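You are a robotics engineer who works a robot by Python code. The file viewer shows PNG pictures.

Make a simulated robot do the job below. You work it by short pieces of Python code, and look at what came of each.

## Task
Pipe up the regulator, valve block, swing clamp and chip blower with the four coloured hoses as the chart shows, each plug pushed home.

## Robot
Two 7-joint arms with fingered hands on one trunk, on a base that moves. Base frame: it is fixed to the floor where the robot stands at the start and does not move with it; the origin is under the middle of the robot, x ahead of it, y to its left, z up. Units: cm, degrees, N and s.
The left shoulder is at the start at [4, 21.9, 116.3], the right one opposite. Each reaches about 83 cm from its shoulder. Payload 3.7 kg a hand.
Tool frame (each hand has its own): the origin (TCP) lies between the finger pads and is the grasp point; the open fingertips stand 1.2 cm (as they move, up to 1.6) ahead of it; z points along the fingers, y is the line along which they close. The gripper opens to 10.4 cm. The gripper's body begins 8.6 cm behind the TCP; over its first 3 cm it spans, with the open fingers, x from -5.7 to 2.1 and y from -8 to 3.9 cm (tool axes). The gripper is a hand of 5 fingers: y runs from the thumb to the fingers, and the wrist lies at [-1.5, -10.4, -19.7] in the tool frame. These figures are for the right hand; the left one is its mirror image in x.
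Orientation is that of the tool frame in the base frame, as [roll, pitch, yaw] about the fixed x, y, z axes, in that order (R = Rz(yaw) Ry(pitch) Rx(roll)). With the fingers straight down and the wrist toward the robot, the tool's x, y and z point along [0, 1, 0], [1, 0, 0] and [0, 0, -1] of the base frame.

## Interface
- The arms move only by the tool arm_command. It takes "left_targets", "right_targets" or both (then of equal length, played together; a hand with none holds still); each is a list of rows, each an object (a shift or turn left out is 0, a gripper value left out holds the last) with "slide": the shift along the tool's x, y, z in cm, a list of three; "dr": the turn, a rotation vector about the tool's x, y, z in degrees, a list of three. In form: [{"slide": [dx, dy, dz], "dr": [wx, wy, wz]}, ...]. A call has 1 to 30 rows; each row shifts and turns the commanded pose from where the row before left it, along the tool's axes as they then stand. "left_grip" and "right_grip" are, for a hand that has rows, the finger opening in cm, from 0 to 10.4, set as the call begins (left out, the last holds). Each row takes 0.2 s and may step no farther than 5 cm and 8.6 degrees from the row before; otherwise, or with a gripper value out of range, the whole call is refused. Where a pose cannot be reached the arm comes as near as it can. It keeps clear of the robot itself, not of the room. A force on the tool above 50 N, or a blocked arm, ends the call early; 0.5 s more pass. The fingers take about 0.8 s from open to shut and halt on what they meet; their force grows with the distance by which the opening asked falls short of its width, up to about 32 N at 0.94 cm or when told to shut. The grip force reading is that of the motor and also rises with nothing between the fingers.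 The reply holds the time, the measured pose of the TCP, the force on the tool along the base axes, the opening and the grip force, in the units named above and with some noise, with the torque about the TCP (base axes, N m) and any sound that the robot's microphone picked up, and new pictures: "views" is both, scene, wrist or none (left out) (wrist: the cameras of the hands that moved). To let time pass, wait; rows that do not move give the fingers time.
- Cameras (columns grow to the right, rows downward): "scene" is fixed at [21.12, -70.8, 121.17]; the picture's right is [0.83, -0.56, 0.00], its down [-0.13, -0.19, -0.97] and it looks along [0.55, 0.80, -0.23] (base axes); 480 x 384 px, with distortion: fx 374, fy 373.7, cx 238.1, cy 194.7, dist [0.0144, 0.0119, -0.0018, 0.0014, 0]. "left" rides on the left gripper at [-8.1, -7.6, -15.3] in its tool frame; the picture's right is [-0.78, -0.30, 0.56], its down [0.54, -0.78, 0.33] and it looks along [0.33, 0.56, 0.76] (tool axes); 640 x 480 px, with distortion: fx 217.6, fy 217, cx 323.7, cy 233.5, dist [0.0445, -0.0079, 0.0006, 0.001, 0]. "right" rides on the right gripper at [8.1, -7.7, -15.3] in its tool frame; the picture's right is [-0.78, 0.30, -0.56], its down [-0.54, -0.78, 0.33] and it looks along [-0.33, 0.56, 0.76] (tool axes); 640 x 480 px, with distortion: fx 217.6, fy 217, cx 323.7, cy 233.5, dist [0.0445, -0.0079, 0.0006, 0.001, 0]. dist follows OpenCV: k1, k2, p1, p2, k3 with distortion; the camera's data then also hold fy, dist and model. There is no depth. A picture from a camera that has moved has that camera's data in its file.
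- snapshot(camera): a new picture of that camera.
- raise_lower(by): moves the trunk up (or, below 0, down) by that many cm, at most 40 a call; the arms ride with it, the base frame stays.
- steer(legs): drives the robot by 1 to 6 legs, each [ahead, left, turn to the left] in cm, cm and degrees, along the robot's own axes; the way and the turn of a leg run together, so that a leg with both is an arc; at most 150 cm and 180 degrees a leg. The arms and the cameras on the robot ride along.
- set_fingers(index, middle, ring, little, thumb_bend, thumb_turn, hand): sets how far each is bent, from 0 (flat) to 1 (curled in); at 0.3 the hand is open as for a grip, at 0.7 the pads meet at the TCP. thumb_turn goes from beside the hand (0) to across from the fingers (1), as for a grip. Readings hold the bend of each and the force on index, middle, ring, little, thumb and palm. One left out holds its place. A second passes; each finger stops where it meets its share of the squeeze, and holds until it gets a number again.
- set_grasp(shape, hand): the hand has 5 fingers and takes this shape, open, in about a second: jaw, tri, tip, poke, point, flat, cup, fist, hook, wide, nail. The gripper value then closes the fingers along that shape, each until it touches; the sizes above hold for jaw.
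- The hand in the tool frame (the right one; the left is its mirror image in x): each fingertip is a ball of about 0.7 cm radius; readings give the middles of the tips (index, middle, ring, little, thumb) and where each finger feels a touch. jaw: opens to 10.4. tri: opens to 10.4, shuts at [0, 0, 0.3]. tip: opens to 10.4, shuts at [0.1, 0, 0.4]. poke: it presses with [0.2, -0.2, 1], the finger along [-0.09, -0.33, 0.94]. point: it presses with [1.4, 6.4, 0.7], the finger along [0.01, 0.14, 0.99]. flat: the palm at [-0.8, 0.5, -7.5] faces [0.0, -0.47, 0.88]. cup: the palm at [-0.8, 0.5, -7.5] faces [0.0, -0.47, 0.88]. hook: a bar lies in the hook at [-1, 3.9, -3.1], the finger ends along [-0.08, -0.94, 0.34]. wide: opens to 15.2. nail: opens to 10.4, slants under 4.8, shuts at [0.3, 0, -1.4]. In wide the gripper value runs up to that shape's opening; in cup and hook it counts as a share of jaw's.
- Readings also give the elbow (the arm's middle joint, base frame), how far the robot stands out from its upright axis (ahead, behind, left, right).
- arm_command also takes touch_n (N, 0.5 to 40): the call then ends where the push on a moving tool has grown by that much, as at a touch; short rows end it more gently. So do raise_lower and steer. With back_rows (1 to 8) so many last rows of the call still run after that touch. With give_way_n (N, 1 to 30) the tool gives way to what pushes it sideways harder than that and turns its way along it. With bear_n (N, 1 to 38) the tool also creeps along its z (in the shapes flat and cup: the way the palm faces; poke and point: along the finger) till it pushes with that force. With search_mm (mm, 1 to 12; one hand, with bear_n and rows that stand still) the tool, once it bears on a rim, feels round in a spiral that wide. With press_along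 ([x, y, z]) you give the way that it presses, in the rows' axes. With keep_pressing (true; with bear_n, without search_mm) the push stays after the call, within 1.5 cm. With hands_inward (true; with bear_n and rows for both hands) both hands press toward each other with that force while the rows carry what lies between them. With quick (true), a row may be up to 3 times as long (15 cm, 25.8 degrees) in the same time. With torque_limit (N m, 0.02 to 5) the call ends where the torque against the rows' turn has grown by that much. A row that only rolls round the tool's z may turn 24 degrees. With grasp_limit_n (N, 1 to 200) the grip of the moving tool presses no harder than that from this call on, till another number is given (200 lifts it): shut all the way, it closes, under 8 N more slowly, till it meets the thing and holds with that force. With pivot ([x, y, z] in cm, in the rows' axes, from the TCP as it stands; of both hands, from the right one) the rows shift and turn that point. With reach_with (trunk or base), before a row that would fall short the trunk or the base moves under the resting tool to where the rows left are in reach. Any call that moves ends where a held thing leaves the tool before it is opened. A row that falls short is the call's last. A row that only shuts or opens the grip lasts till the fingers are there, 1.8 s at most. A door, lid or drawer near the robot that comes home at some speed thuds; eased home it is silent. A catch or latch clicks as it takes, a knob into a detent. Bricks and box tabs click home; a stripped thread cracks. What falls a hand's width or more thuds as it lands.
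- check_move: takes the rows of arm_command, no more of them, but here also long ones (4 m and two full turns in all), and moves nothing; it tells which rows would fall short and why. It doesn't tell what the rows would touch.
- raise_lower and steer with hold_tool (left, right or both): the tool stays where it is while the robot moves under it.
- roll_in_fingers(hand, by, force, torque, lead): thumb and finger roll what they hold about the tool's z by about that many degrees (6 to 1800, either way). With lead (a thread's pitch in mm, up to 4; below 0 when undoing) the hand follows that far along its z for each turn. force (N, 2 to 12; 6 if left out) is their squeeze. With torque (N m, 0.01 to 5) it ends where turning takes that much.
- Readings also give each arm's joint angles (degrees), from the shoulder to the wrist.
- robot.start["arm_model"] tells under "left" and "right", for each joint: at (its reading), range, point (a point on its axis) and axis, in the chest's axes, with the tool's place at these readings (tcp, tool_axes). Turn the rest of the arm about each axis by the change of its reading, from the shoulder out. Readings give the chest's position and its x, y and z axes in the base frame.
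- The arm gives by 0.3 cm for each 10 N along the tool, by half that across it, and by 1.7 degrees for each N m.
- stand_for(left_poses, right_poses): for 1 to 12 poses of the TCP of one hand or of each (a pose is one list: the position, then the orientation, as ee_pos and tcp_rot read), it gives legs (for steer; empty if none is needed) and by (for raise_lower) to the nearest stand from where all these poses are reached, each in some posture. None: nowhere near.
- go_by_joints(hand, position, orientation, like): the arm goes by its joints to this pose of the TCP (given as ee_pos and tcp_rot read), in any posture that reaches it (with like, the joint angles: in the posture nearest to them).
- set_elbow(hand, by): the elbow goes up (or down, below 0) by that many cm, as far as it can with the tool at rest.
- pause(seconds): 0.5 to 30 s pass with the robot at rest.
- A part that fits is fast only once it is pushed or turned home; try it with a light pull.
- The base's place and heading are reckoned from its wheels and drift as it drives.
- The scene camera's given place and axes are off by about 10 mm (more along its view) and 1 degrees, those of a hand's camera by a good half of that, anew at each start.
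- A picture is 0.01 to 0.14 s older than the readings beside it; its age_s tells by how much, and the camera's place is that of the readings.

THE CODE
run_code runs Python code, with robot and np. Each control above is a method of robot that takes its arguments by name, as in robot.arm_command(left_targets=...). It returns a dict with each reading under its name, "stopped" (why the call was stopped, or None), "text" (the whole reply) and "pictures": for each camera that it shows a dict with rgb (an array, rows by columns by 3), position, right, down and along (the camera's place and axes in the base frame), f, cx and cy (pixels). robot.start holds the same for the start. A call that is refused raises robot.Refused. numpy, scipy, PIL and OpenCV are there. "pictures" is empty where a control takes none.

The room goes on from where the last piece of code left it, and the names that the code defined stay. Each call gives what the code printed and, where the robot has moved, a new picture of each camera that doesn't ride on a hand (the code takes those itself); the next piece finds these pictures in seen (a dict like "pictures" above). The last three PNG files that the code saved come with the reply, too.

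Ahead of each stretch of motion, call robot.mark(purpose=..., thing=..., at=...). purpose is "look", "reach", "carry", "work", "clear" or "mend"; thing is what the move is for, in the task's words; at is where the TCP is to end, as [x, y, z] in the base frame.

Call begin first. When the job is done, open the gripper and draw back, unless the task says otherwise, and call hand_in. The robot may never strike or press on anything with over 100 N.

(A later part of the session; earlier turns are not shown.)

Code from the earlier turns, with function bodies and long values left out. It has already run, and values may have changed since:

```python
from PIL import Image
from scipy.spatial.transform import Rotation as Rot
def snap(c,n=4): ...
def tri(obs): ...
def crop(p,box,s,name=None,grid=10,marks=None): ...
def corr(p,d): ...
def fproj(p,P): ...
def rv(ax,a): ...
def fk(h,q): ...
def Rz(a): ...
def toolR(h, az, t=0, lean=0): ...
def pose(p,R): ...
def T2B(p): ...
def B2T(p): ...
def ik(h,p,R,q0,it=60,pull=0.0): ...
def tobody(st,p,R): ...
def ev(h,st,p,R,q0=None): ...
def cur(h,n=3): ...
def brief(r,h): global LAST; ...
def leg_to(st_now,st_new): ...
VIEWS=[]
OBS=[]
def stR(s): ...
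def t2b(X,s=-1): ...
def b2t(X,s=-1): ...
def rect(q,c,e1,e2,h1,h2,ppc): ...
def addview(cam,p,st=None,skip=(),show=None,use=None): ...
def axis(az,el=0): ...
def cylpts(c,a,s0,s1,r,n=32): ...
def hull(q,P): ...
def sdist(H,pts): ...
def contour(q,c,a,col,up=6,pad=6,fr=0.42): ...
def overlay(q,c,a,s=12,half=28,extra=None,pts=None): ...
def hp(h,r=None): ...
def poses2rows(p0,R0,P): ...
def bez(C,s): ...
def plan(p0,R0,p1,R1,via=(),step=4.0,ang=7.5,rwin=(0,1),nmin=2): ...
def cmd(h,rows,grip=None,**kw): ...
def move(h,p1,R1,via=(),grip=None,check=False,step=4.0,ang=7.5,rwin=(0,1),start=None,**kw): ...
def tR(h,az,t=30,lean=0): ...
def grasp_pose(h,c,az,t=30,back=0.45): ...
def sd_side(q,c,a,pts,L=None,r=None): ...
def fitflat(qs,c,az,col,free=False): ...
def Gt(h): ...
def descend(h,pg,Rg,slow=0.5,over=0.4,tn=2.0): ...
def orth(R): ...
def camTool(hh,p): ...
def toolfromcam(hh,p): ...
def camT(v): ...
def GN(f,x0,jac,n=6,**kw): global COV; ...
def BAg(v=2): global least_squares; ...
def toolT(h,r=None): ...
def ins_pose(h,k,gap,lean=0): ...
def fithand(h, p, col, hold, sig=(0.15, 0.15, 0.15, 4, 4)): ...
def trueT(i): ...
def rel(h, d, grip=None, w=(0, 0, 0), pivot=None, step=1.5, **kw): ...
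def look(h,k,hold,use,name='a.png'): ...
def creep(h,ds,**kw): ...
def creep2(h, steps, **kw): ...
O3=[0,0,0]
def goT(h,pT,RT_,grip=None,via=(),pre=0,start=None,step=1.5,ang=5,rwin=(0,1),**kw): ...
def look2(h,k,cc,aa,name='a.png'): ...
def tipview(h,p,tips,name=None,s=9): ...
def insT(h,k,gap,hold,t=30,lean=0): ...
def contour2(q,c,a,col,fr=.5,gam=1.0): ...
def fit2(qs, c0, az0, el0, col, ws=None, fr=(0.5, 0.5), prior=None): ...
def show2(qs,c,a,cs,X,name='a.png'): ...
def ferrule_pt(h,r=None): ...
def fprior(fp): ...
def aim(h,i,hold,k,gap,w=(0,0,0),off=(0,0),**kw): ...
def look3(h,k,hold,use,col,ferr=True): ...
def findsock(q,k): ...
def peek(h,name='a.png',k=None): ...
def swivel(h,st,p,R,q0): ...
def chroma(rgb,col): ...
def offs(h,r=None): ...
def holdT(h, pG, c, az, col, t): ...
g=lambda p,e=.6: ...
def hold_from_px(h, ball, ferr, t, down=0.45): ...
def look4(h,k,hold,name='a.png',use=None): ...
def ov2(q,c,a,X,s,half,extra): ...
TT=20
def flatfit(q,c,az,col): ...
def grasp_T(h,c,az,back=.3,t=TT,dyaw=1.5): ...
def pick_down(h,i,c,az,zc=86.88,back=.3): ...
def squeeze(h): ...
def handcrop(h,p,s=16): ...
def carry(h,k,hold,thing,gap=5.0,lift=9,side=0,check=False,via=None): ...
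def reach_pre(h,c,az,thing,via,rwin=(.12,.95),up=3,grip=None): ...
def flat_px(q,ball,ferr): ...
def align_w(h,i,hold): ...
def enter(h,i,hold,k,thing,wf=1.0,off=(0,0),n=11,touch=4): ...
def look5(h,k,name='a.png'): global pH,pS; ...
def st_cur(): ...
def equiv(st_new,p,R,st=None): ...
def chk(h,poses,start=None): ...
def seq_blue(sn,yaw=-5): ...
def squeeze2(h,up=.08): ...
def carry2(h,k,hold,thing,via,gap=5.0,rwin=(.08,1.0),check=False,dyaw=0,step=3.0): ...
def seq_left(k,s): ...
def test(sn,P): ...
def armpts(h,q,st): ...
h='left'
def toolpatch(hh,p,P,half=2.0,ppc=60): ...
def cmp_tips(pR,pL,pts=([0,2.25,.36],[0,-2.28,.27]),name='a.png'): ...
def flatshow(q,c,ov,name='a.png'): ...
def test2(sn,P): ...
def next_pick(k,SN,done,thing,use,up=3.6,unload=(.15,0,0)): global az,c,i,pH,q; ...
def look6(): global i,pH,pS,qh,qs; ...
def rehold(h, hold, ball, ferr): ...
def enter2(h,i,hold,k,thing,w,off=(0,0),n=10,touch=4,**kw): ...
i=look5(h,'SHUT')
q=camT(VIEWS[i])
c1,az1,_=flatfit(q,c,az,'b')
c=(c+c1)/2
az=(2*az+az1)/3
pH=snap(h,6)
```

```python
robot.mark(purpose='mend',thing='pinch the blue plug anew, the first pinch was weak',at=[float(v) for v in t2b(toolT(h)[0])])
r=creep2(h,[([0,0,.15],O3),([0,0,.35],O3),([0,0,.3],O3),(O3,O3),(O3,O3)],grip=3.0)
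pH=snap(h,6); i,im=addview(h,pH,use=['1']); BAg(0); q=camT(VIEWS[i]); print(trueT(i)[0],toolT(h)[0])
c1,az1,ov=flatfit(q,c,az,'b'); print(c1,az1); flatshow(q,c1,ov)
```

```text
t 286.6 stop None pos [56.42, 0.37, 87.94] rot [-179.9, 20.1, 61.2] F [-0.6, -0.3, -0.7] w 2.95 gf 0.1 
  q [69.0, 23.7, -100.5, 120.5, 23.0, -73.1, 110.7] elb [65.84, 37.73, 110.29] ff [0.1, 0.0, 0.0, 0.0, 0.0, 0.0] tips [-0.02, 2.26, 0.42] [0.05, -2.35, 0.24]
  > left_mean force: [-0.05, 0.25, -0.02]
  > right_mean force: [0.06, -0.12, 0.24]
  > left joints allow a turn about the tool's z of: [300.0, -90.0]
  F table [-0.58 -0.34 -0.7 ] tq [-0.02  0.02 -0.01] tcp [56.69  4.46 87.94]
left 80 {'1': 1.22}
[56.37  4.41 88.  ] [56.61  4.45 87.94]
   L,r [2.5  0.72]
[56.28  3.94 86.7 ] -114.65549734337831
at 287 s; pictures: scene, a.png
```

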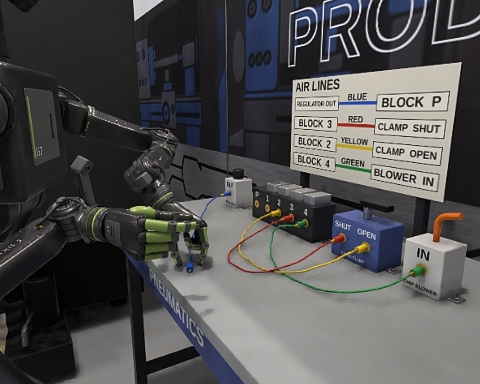

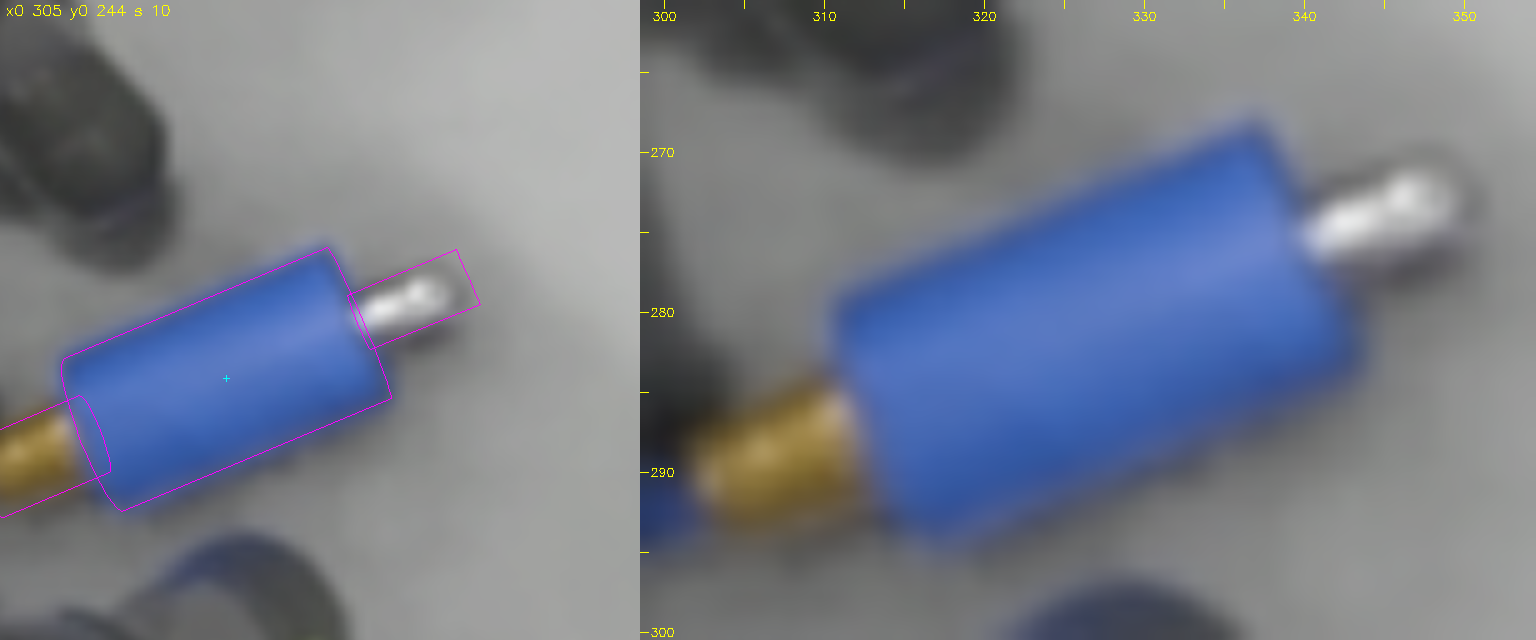

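```python
c2,az2=flat_px(q,(347.3,273.5),(307.0,289.6)); c=(c1+c2)/2; az=(az1+az2)/2
pT,R1=grasp_T(h,c,az,.38); p,R=trueT(i); dxy=pT-p; dxy[2]=0; dy=np.degrees(Rot.from_matrix(R1@R.T).as_rotvec()[2]); print(dxy,dy)
robot.mark(purpose='reach',thing='blue hose, right plug',at=[float(v) for v in t2b(pT)])
r=creep2(h,[(dxy/3+[0,0,-.05],(0,0,dy/3))]*3+[([0,0,-.2],O3),([0,0,-.2],O3),([0,0,-.17],O3),([0,0,-.14],O3)],grip=2.0,touch_n=14); offs(h)
pH=snap(h,6); Image.fromarray(handcrop(h,pH)).save('a.png')
```

```text
px: L 3.78 [56.33  4.08 86.7 ] -115.7724449738187
[0.16 0.06 0.  ] -1.8932981208691164
t 288.3 stop None pos [56.51, 0.46, 87.21] rot [-179.7, 20.1, 59.3] F [0.0, 1.0, 5.0] w 1.97 gf 0.1 
  q [68.7, 24.6, -101.0, 119.3, 22.9, -69.9, 108.5] elb [65.88, 37.72, 109.85] ff [0.0, 0.0, 0.0, 0.0, 4.9, 0.0] tips [-0.06, 1.66, 0.47] [-0.05, -1.79, 0.33]
  > left_touch: [-, -, -, -, [0.61, -2.04, 1.19]]
  > left joints allow a turn about the tool's z of: [300.0, -90.0]
  F table [-0.07  1.    5.  ] tq [ 0.06  0.1  -0.03] tcp [56.7   4.54 87.21]
  tips(table) [58.08  3.6  86.78] [55.03  5.21 86.93] contact-tip [None, array([-0.08,  0.4 , -1.03])]
at 288 s; pictures: scene, a.png
```

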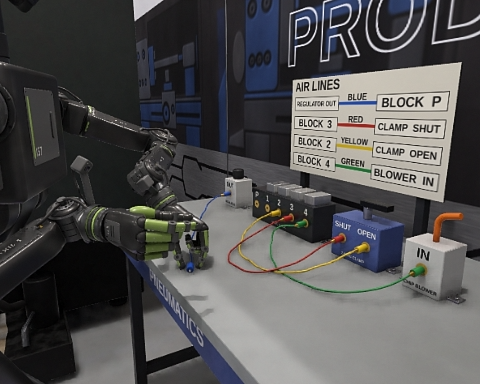

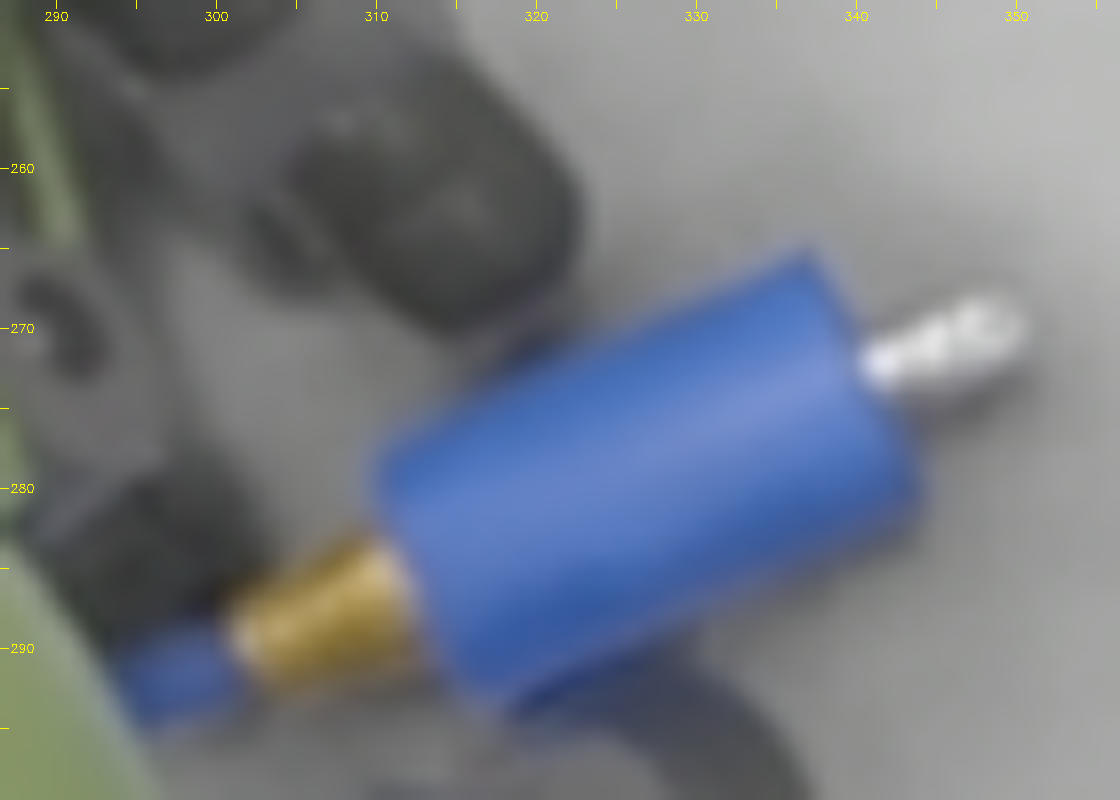

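```python
r=creep2(h,[([0,0,.05],O3),([0,0,.03],O3),(O3,O3),(O3,O3),(O3,O3)],grip=0.2,grasp_limit_n=18); offs(h)
pH=snap(h,6); Image.fromarray(handcrop(h,pH)).save('a.png')
```

```text
t 289.8 stop None pos [56.47, 0.47, 87.19] rot [-179.7, 20.1, 59.3] F [0.0, -1.5, 2.1] w 0.93 gf 17.9 
  q [68.6, 24.6, -101.0, 119.4, 22.8, -70.0, 108.6] elb [65.88, 37.89, 109.84] ff [15.9, 0.0, 0.0, 0.1, 17.2, 0.1] tips [-0.34, 1.13, 0.4] [-0.04, -1.24, 0.31]
  > left_mean force: [-0.39, -0.04, 2.54]
  > left_touch: [[-0.22, 0.64, 0.4], -, -, -, [0.1, -0.75, 0.45]]
  > right_mean force: [-0.15, -0.17, 0.04]
  > left joints allow a turn about the tool's z of: [300.0, -90.0]
  F table [ 0.1 -1.5  2.1] tq [0.01 0.02 0.04] tcp [56.66  4.55 87.19]
  tips(table) [57.46  3.63 86.93] [55.48  4.98 86.92] contact-tip [array([-0.39,  0.32, -0.04]), array([ 0.47, -0.15, -0.18])]
at 290 s; pictures: scene, a.png
```

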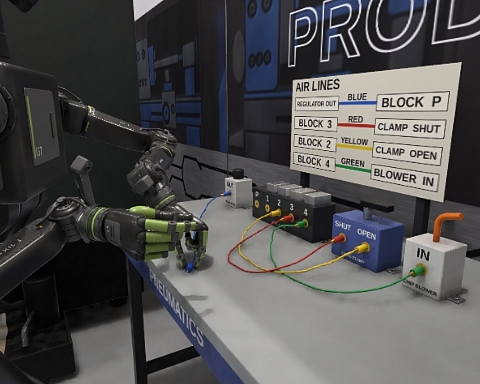

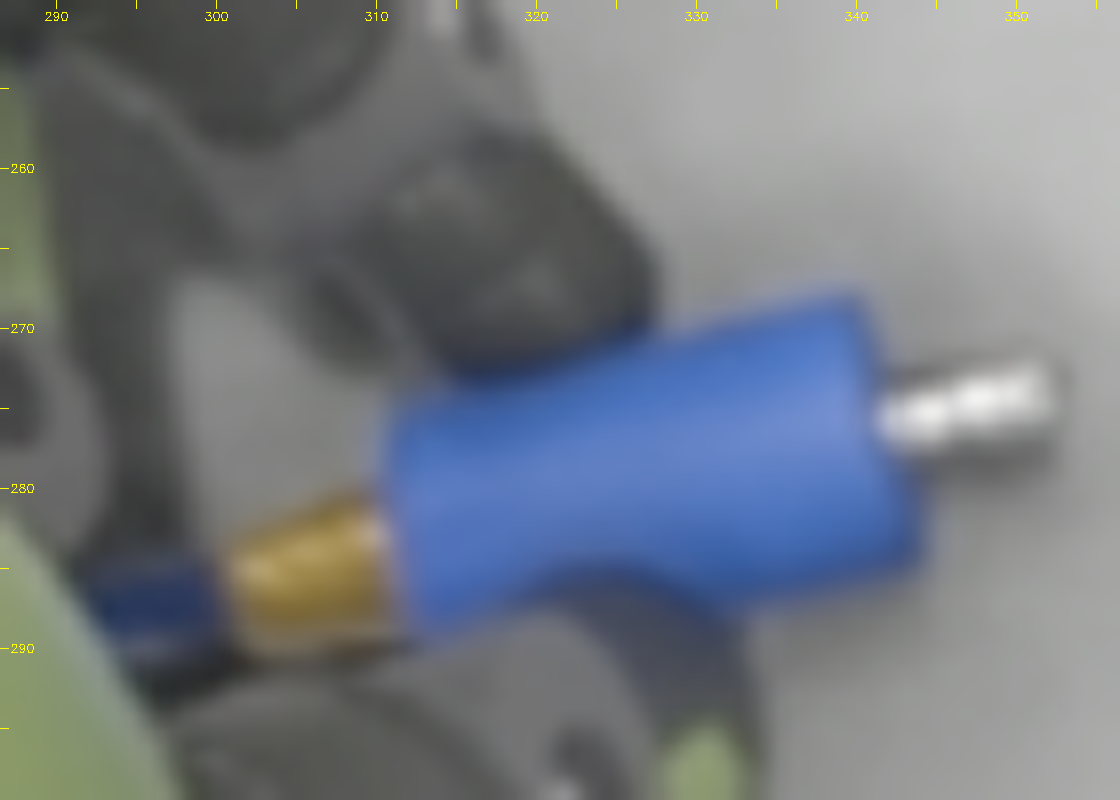

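```python
h='left'
pH=snap(h,5)
Image.fromarray(handcrop(h,pH)).save('a.png')
HOLD=hold_from_px(h,(350.2,274.8),(305.8,285.3),TT,down=.62); print(HOLD, toolR(h,0,TT)@HOLD['a'])
H2=dict(HOLD)
p=toolT(h)[0]; pT,RT_=insT(h,'P',4.5,HOLD,t=TT); print(p,pT)
carry2(h,'P',HOLD,'blue hose plug to block P',via=[p+[3,2,10],pT+[-6,-2,4]],gap=4.5,rwin=(.1,1),check=True)
pS=snap('scene',6); Image.fromarray(crop(g(pS,.7),(0,60,480,384),3)).save('b.png')
```

```text
ball-ferrule 3.86
{'c': array([-0.3 , -0.05,  0.77]), 'a': array([-0.93, -0.17,  0.34])} [ 0.99 -0.17  0.  ]
[56.66  4.55 87.19] [83.2  29.89 91.45]
23 every row is in reach
left fingertips at the last pose, as now bent (base frame): [[85.0, 25.0, 91.6], [82.0, 23.3, 96.7], [80.3, 22.7, 96.8], [79.1, 22.6, 97.0], [85.0, 22.7, 91.6]]
at 290 s; pictures: scene, a.png, b.png
```

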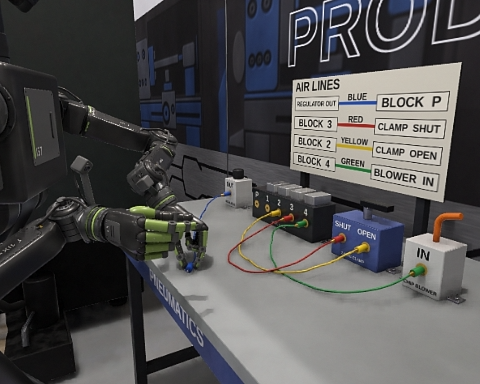

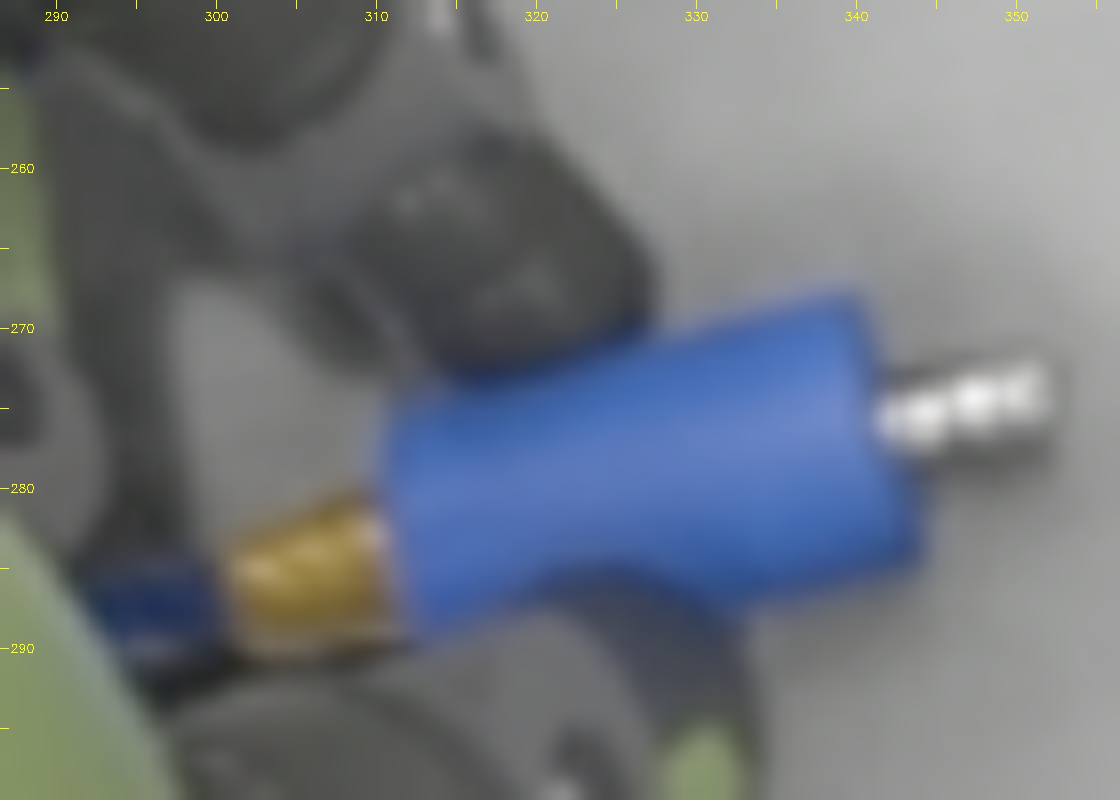

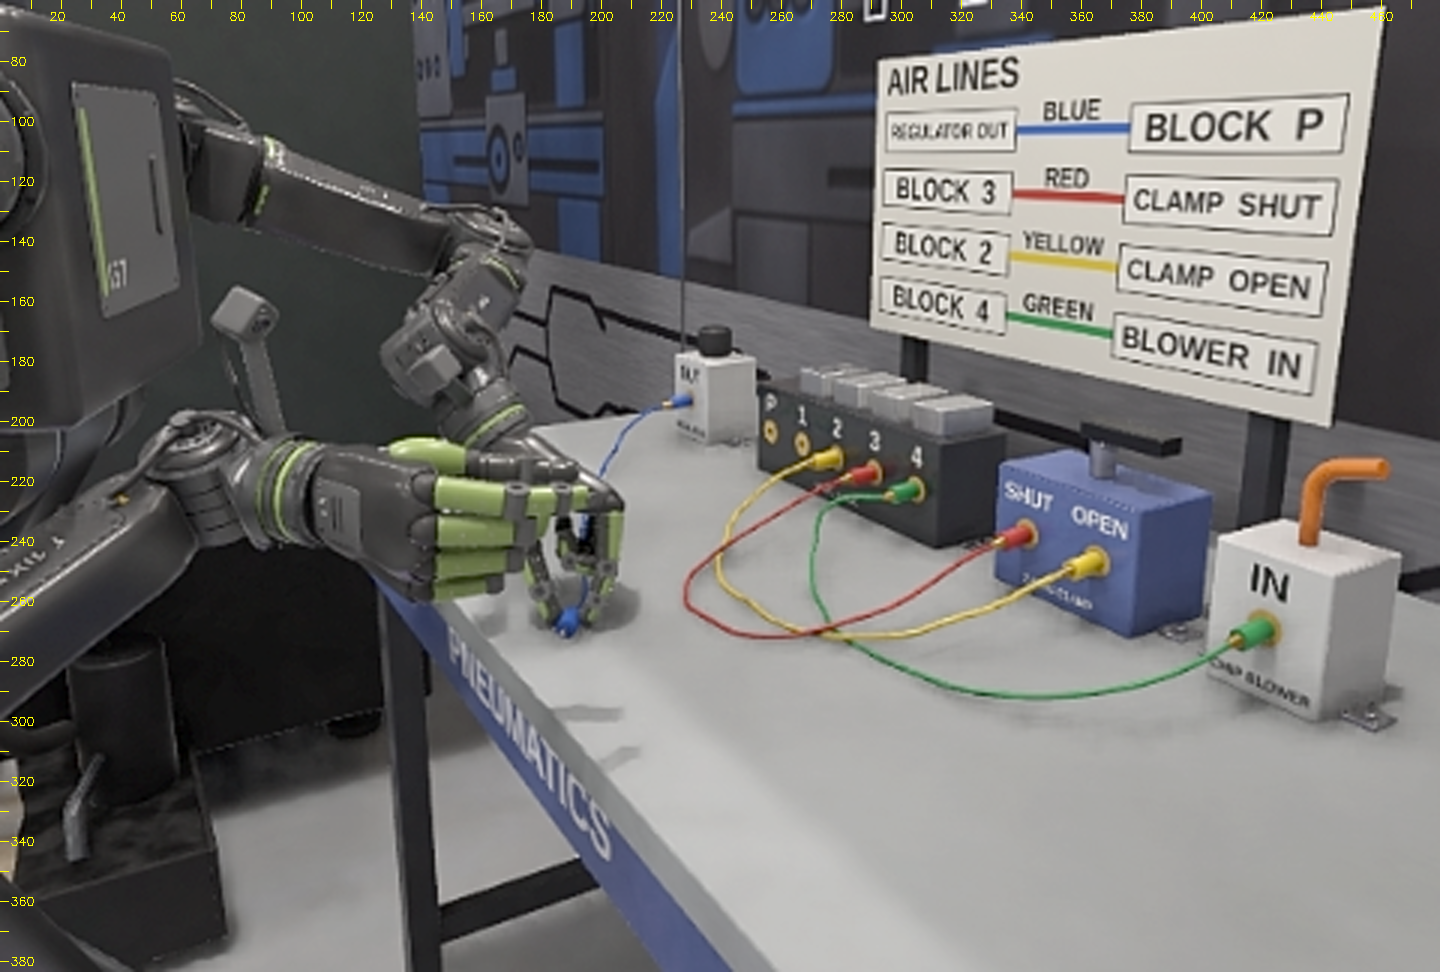

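```python
a=HOLD['a'].copy(); a[1]*=.5; a/=np.linalg.norm(a); H2=dict(c=HOLD['c'],a=a)
p=toolT(h)[0]; pT,RT_=insT(h,'P',4.5,H2,t=TT)
r=carry2(h,'P',H2,'blue hose plug to block P',via=[p+[3,2,10],pT+[-6,-2,4]],gap=4.5,rwin=(.1,1))
i,pS=look4(h,'P',HOLD,use=['P','1'])
Image.fromarray(handcrop(h,VIEWS[i]['p'])).save('b.png')
Image.fromarray(g(VIEWS[i]['p'])['rgb']).resize((1280,960)).save('c.png')
```

```text
t 294.9 stop None pos [84.6, 24.03, 91.86] rot [179.8, 20.3, -178.5] F [0.3, 0.4, -0.7] w 1.02 gf 8.1 
  q [74.2, 30.3, -86.3, 80.4, 49.9, -115.6, 168.2] elb [66.95, 40.65, 113.74] ff [7.8, 0.0, 0.1, 0.1, 7.6, 0.0] tips [-0.08, 1.18, 0.45] [0.0, -1.26, 0.35]
  > left_touch: [[-0.04, 0.64, 0.47], -, -, -, [0.0, -0.71, 0.44]]
  > left joints allow a turn about the tool's z of: [160.0, 0.0]
  tips(table) [83.23 31.17 91.47] [83.35 28.73 91.53] contact-tip [array([ 0.02, -0.54, -0.03]), array([-0.02,  0.55, -0.08])]
left 81 {'P': 1.25, '1': 1.2}
tcp [83.09 29.75 91.85] [83.01 29.84 91.86] tip-socket [-4.61 -0.35  0.41] axis [ 1.   -0.08  0.01]
at 295 s; pictures: scene, a.png, b.png, c.png
```

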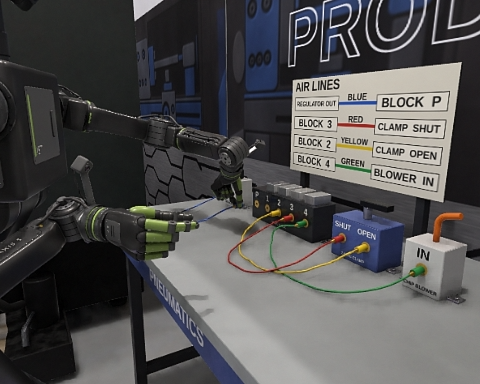

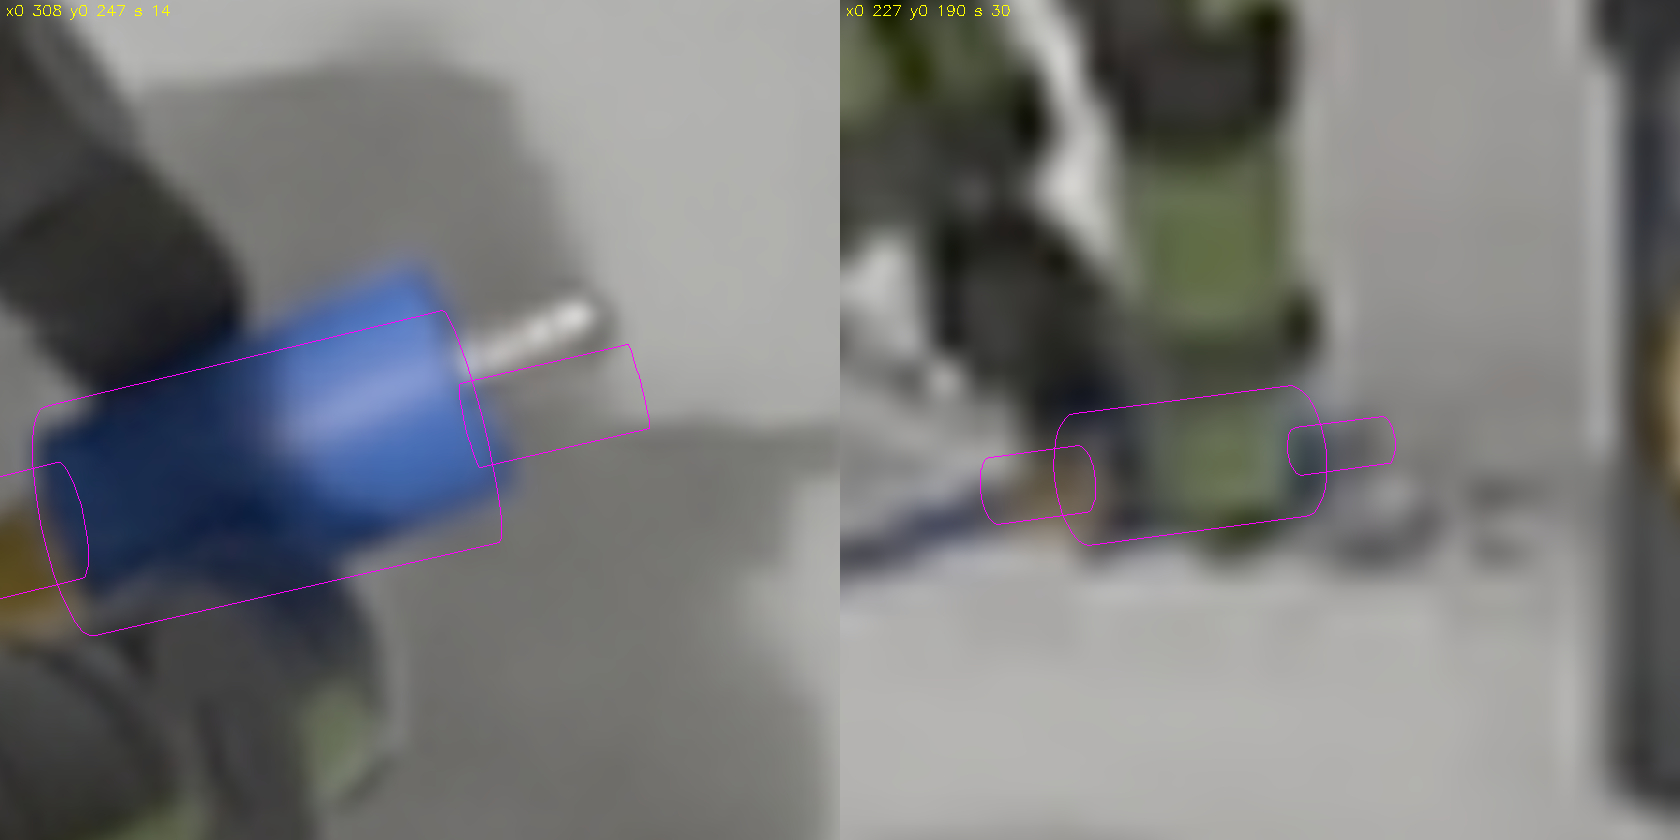

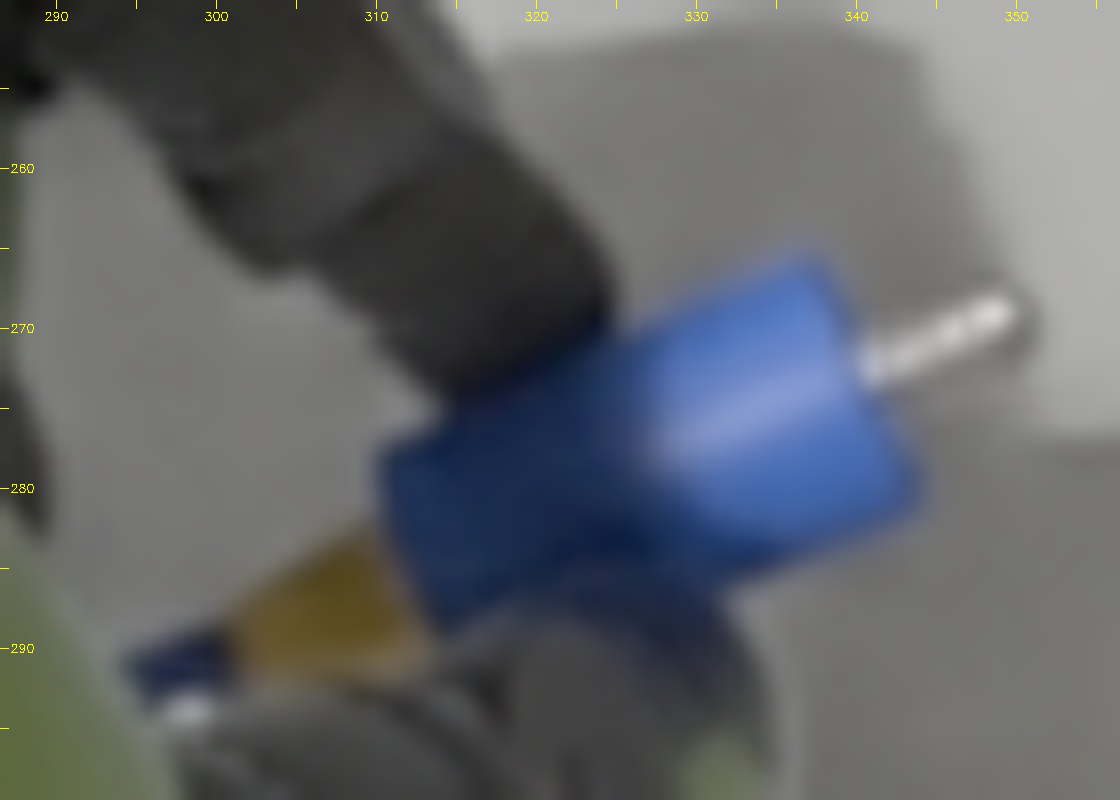

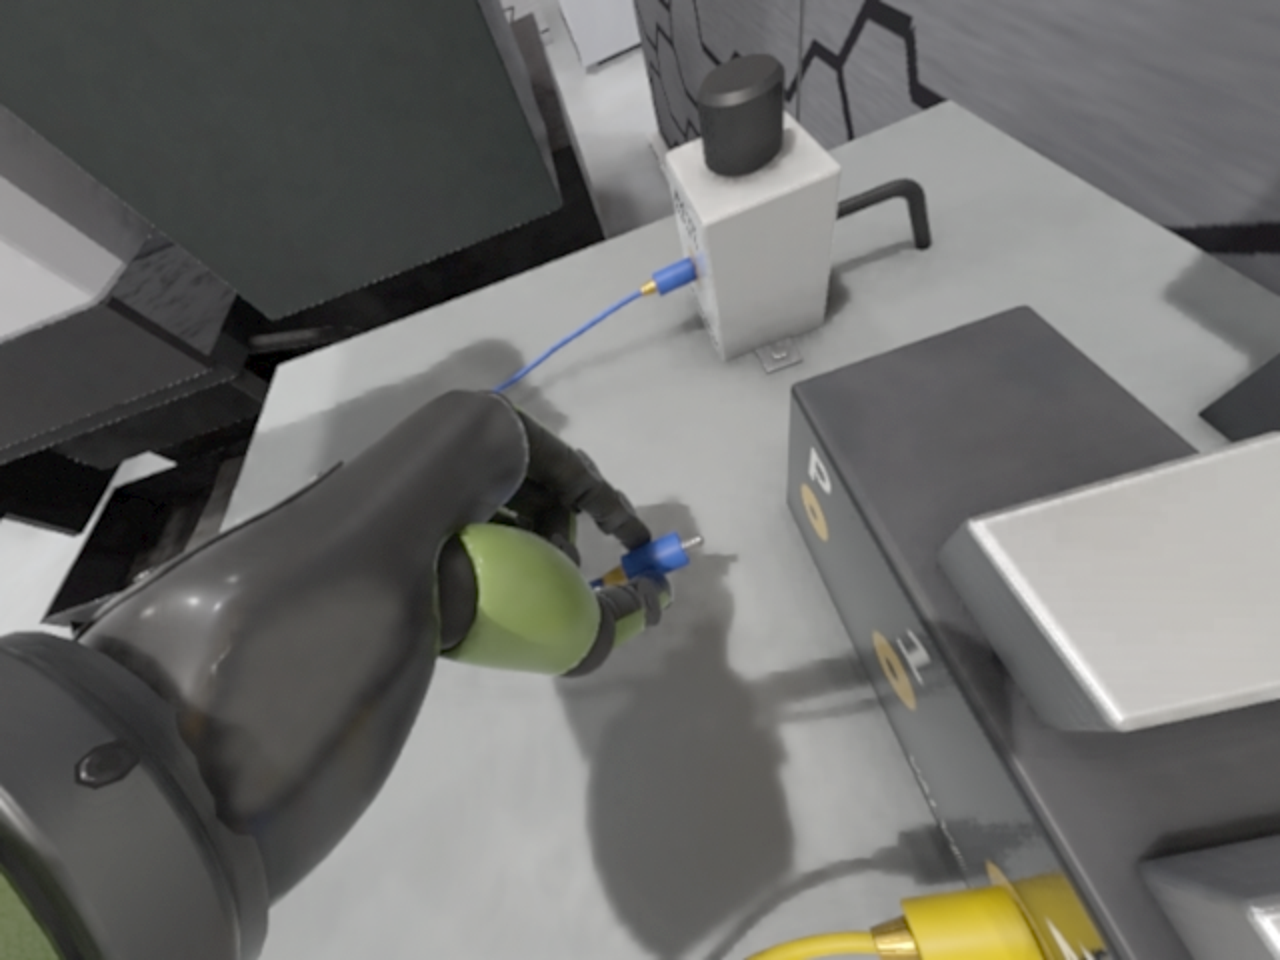

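```python
HOLD=rehold(h,HOLD,(348.6,270.0),(306.4,288.3)); print(HOLD)
i,pS=look4(h,'P',HOLD,use=['P','1'])
print(align_w(h,i,HOLD))
print(robot.start['arm_model']['left'])
Image.fromarray(crop(g(pS,.6),(215,180,275,225),20,grid=5)).save('b.png')
```

```text
ball-ferrule 3.87
{'c': array([-0.31,  0.02,  0.77]), 'a': array([-0.94,  0.01,  0.34])}
left 82 {'P': 1.26, '1': 1.23}
tcp [83.09 29.76 91.85] [83.   29.82 91.86] tip-socket [-4.62  0.14  0.41] axis [0.99 0.11 0.01]
[ 0.    0.41 -6.2 ]
{'at': [94.39, 38.2, -45.2, 88.51, 62.54, -110.13, 35.25], 'range': [[-66.0, 170.0], [-23.0, 147.0], [-147.0, 147.0], [2.0, 144.0], [-164.0, 164.0], [-115.0, 115.0], [-172.0, 172.0]], 'point': [[3.72, 15.0, 0.08], [3.72, 21.86, 0.08], [11.18, 27.74, 0.67], [29.34, 40.35, 3.53], [34.65, 36.54, 10.53], [42.65, 25.76, 25.23], [45.98, 25.75, 20.85]], 'axis': [[0.0, -1.0, -0.0005], [-0.0789, -0.0005, 0.9969], [-0.7834, -0.6184, -0.0623], [0.4903, -0.5534, -0.6733], [-0.4021, 0.5418, -0.7381], [-0.46, -0.8165, -0.3488], [-0.605, 0.0006, 0.7963]], 'slides': [False, False, False, False, False, False, False], 'tcp': [53.18, 24.24, 5.54], 'tool_axes': [[0.0005, 1.0, -0.0004], [1.0, -0.0005, 0.0039], [0.0039, -0.0004, -1.0]]}
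at 295 s; pictures: a.png, b.png
```

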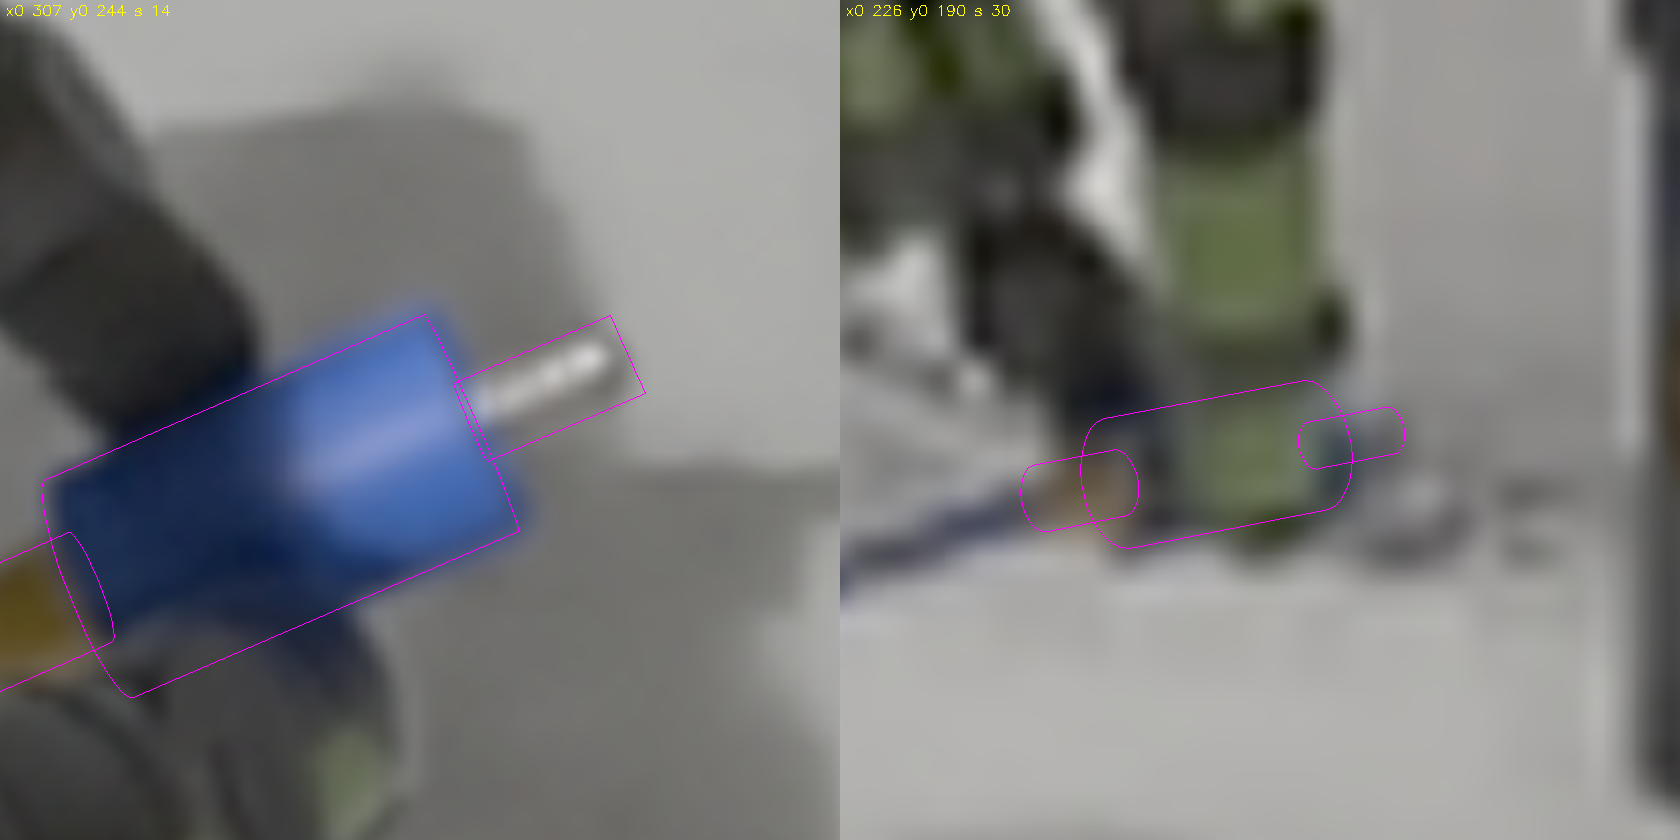

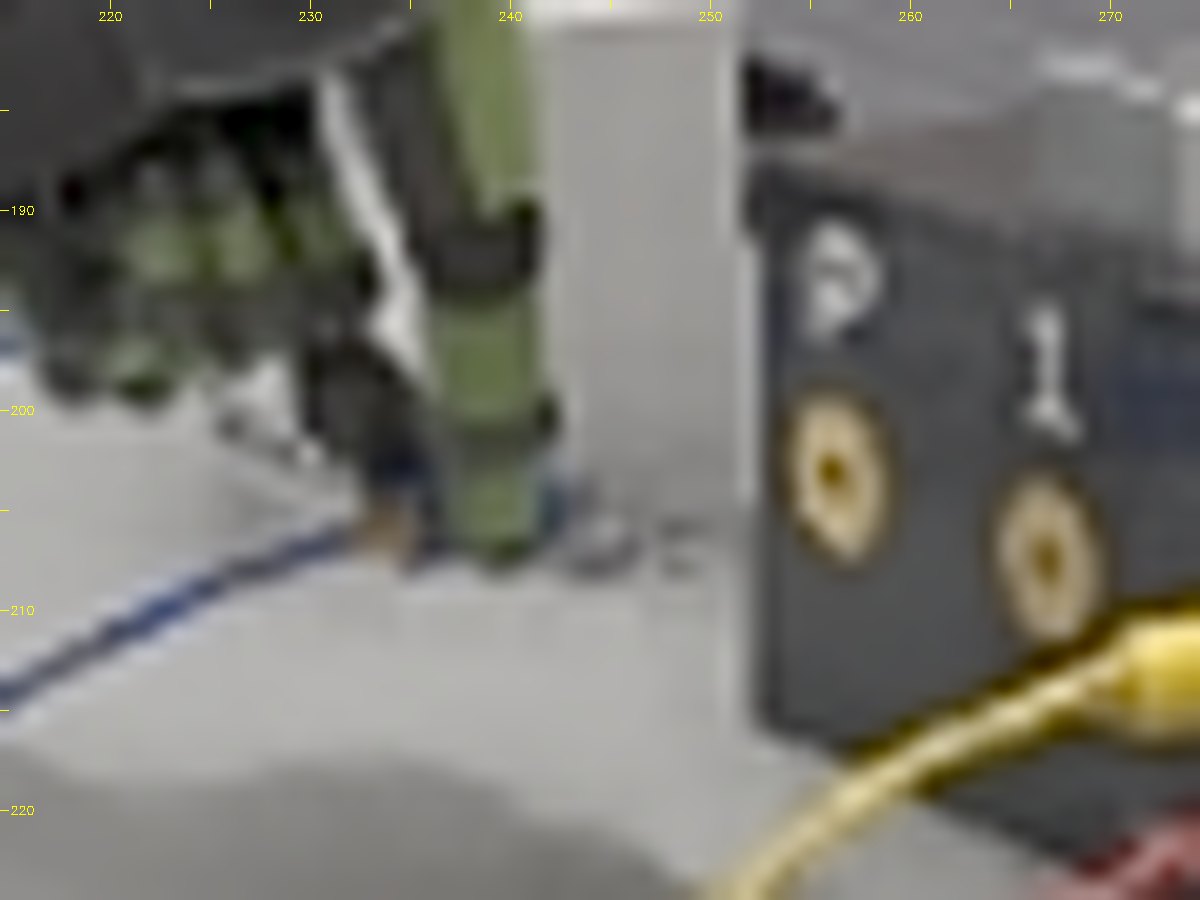

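```python
def chkpath(h,poses):
    Rs=stR(-1)[0]; p0,R0=hp(h); P=[]; p,R=p0,R0
    for pT,RT_ in poses:
        P+=plan(p,R,t2b(pT),Rs@RT_,[],2.0,4); p,R=P[-1]
    rows=poses2rows(p0,R0,P); print(len(rows),robot.check_move(**{h+'_targets':rows})['text'])
p,R=toolT(h)
for dy in (-6,-3,0,3):
    R1=Rz(-5.5)@R; R2=Rz(dy)@R
    print(dy); chkpath(h,[(np.array([86.9,29.95,91.5]),R1),(np.array([88.3,29.95,91.5]),R1),(np.array([89.8,29.95,91.5]),R2)])
```

```text
-6
10 every row is in reach
left fingertips at the last pose, as now bent (base frame): [[91.8, 24.7, 91.2], [88.6, 23.6, 96.8], [86.9, 23.6, 96.8], [85.5, 23.6, 96.9], [91.5, 22.3, 91.3]]
-3
10 every row is in reach
left fingertips at the last pose, as now bent (base frame): [[91.8, 24.7, 91.2], [88.6, 23.5, 96.8], [86.9, 23.3, 96.8], [85.5, 23.3, 96.9], [91.5, 22.3, 91.3]]
0
11 every row is in reach
left fingertips at the last pose, as now bent (base frame): [[91.7, 24.7, 91.2], [88.6, 23.3, 96.8], [86.9, 23.1, 96.8], [85.6, 23.0, 96.9], [91.6, 22.3, 91.3]]
3
12 every row is in reach
left fingertips at the last pose, as now bent (base frame): [[91.7, 24.7, 91.2], [88.6, 23.2, 96.8], [86.9, 22.9, 96.8], [85.6, 22.7, 96.9], [91.7, 22.3, 91.3]]
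at 295 s; pictures: scene
```

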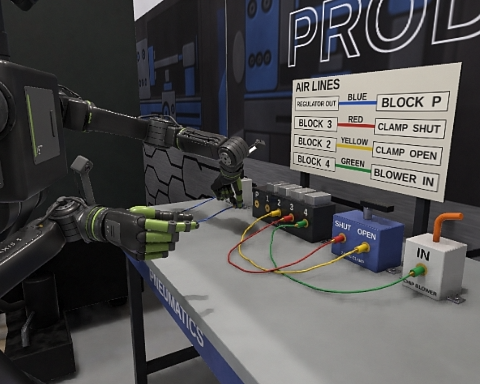

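```python
PURP,THING='carry','blue hose plug to block P'
r=aim(h,i,HOLD,'P',0.8,w=align_w(h,i,HOLD)+[0,0,.7],off=(.03,.05))
i,pS=look4(h,'P',HOLD,use=['P','1'])
Image.fromarray(handcrop(h,VIEWS[i]['p'])).save('b.png')
```

```text
shift [ 3.81  0.16 -0.34] axis [1.   0.01 0.  ]
t 296.6 stop None pos [88.61, 23.85, 91.68] rot [179.9, 20.0, 175.6] F [-0.4, 0.3, -0.4] w 1.02 gf 8.4 
  q [75.5, 29.4, -87.5, 73.2, 46.7, -108.3, 157.9] elb [67.26, 39.96, 113.87] ff [7.8, 0.0, 0.0, 0.1, 7.6, 0.0] tips [-0.08, 1.18, 0.45] [0.0, -1.26, 0.35]
  > left_touch: [[-0.16, 0.65, 0.31], -, -, -, [-0.01, -0.73, 0.45]]
  > left joints allow a turn about the tool's z of: [150.0, -30.0]
left 83 {}
tcp [87.15 29.73 91.61] [87.02 29.9  91.68] tip-socket [-0.55 -0.18  0.16] axis [1. 0. 0.]
at 297 s; pictures: scene, a.png, b.png
```

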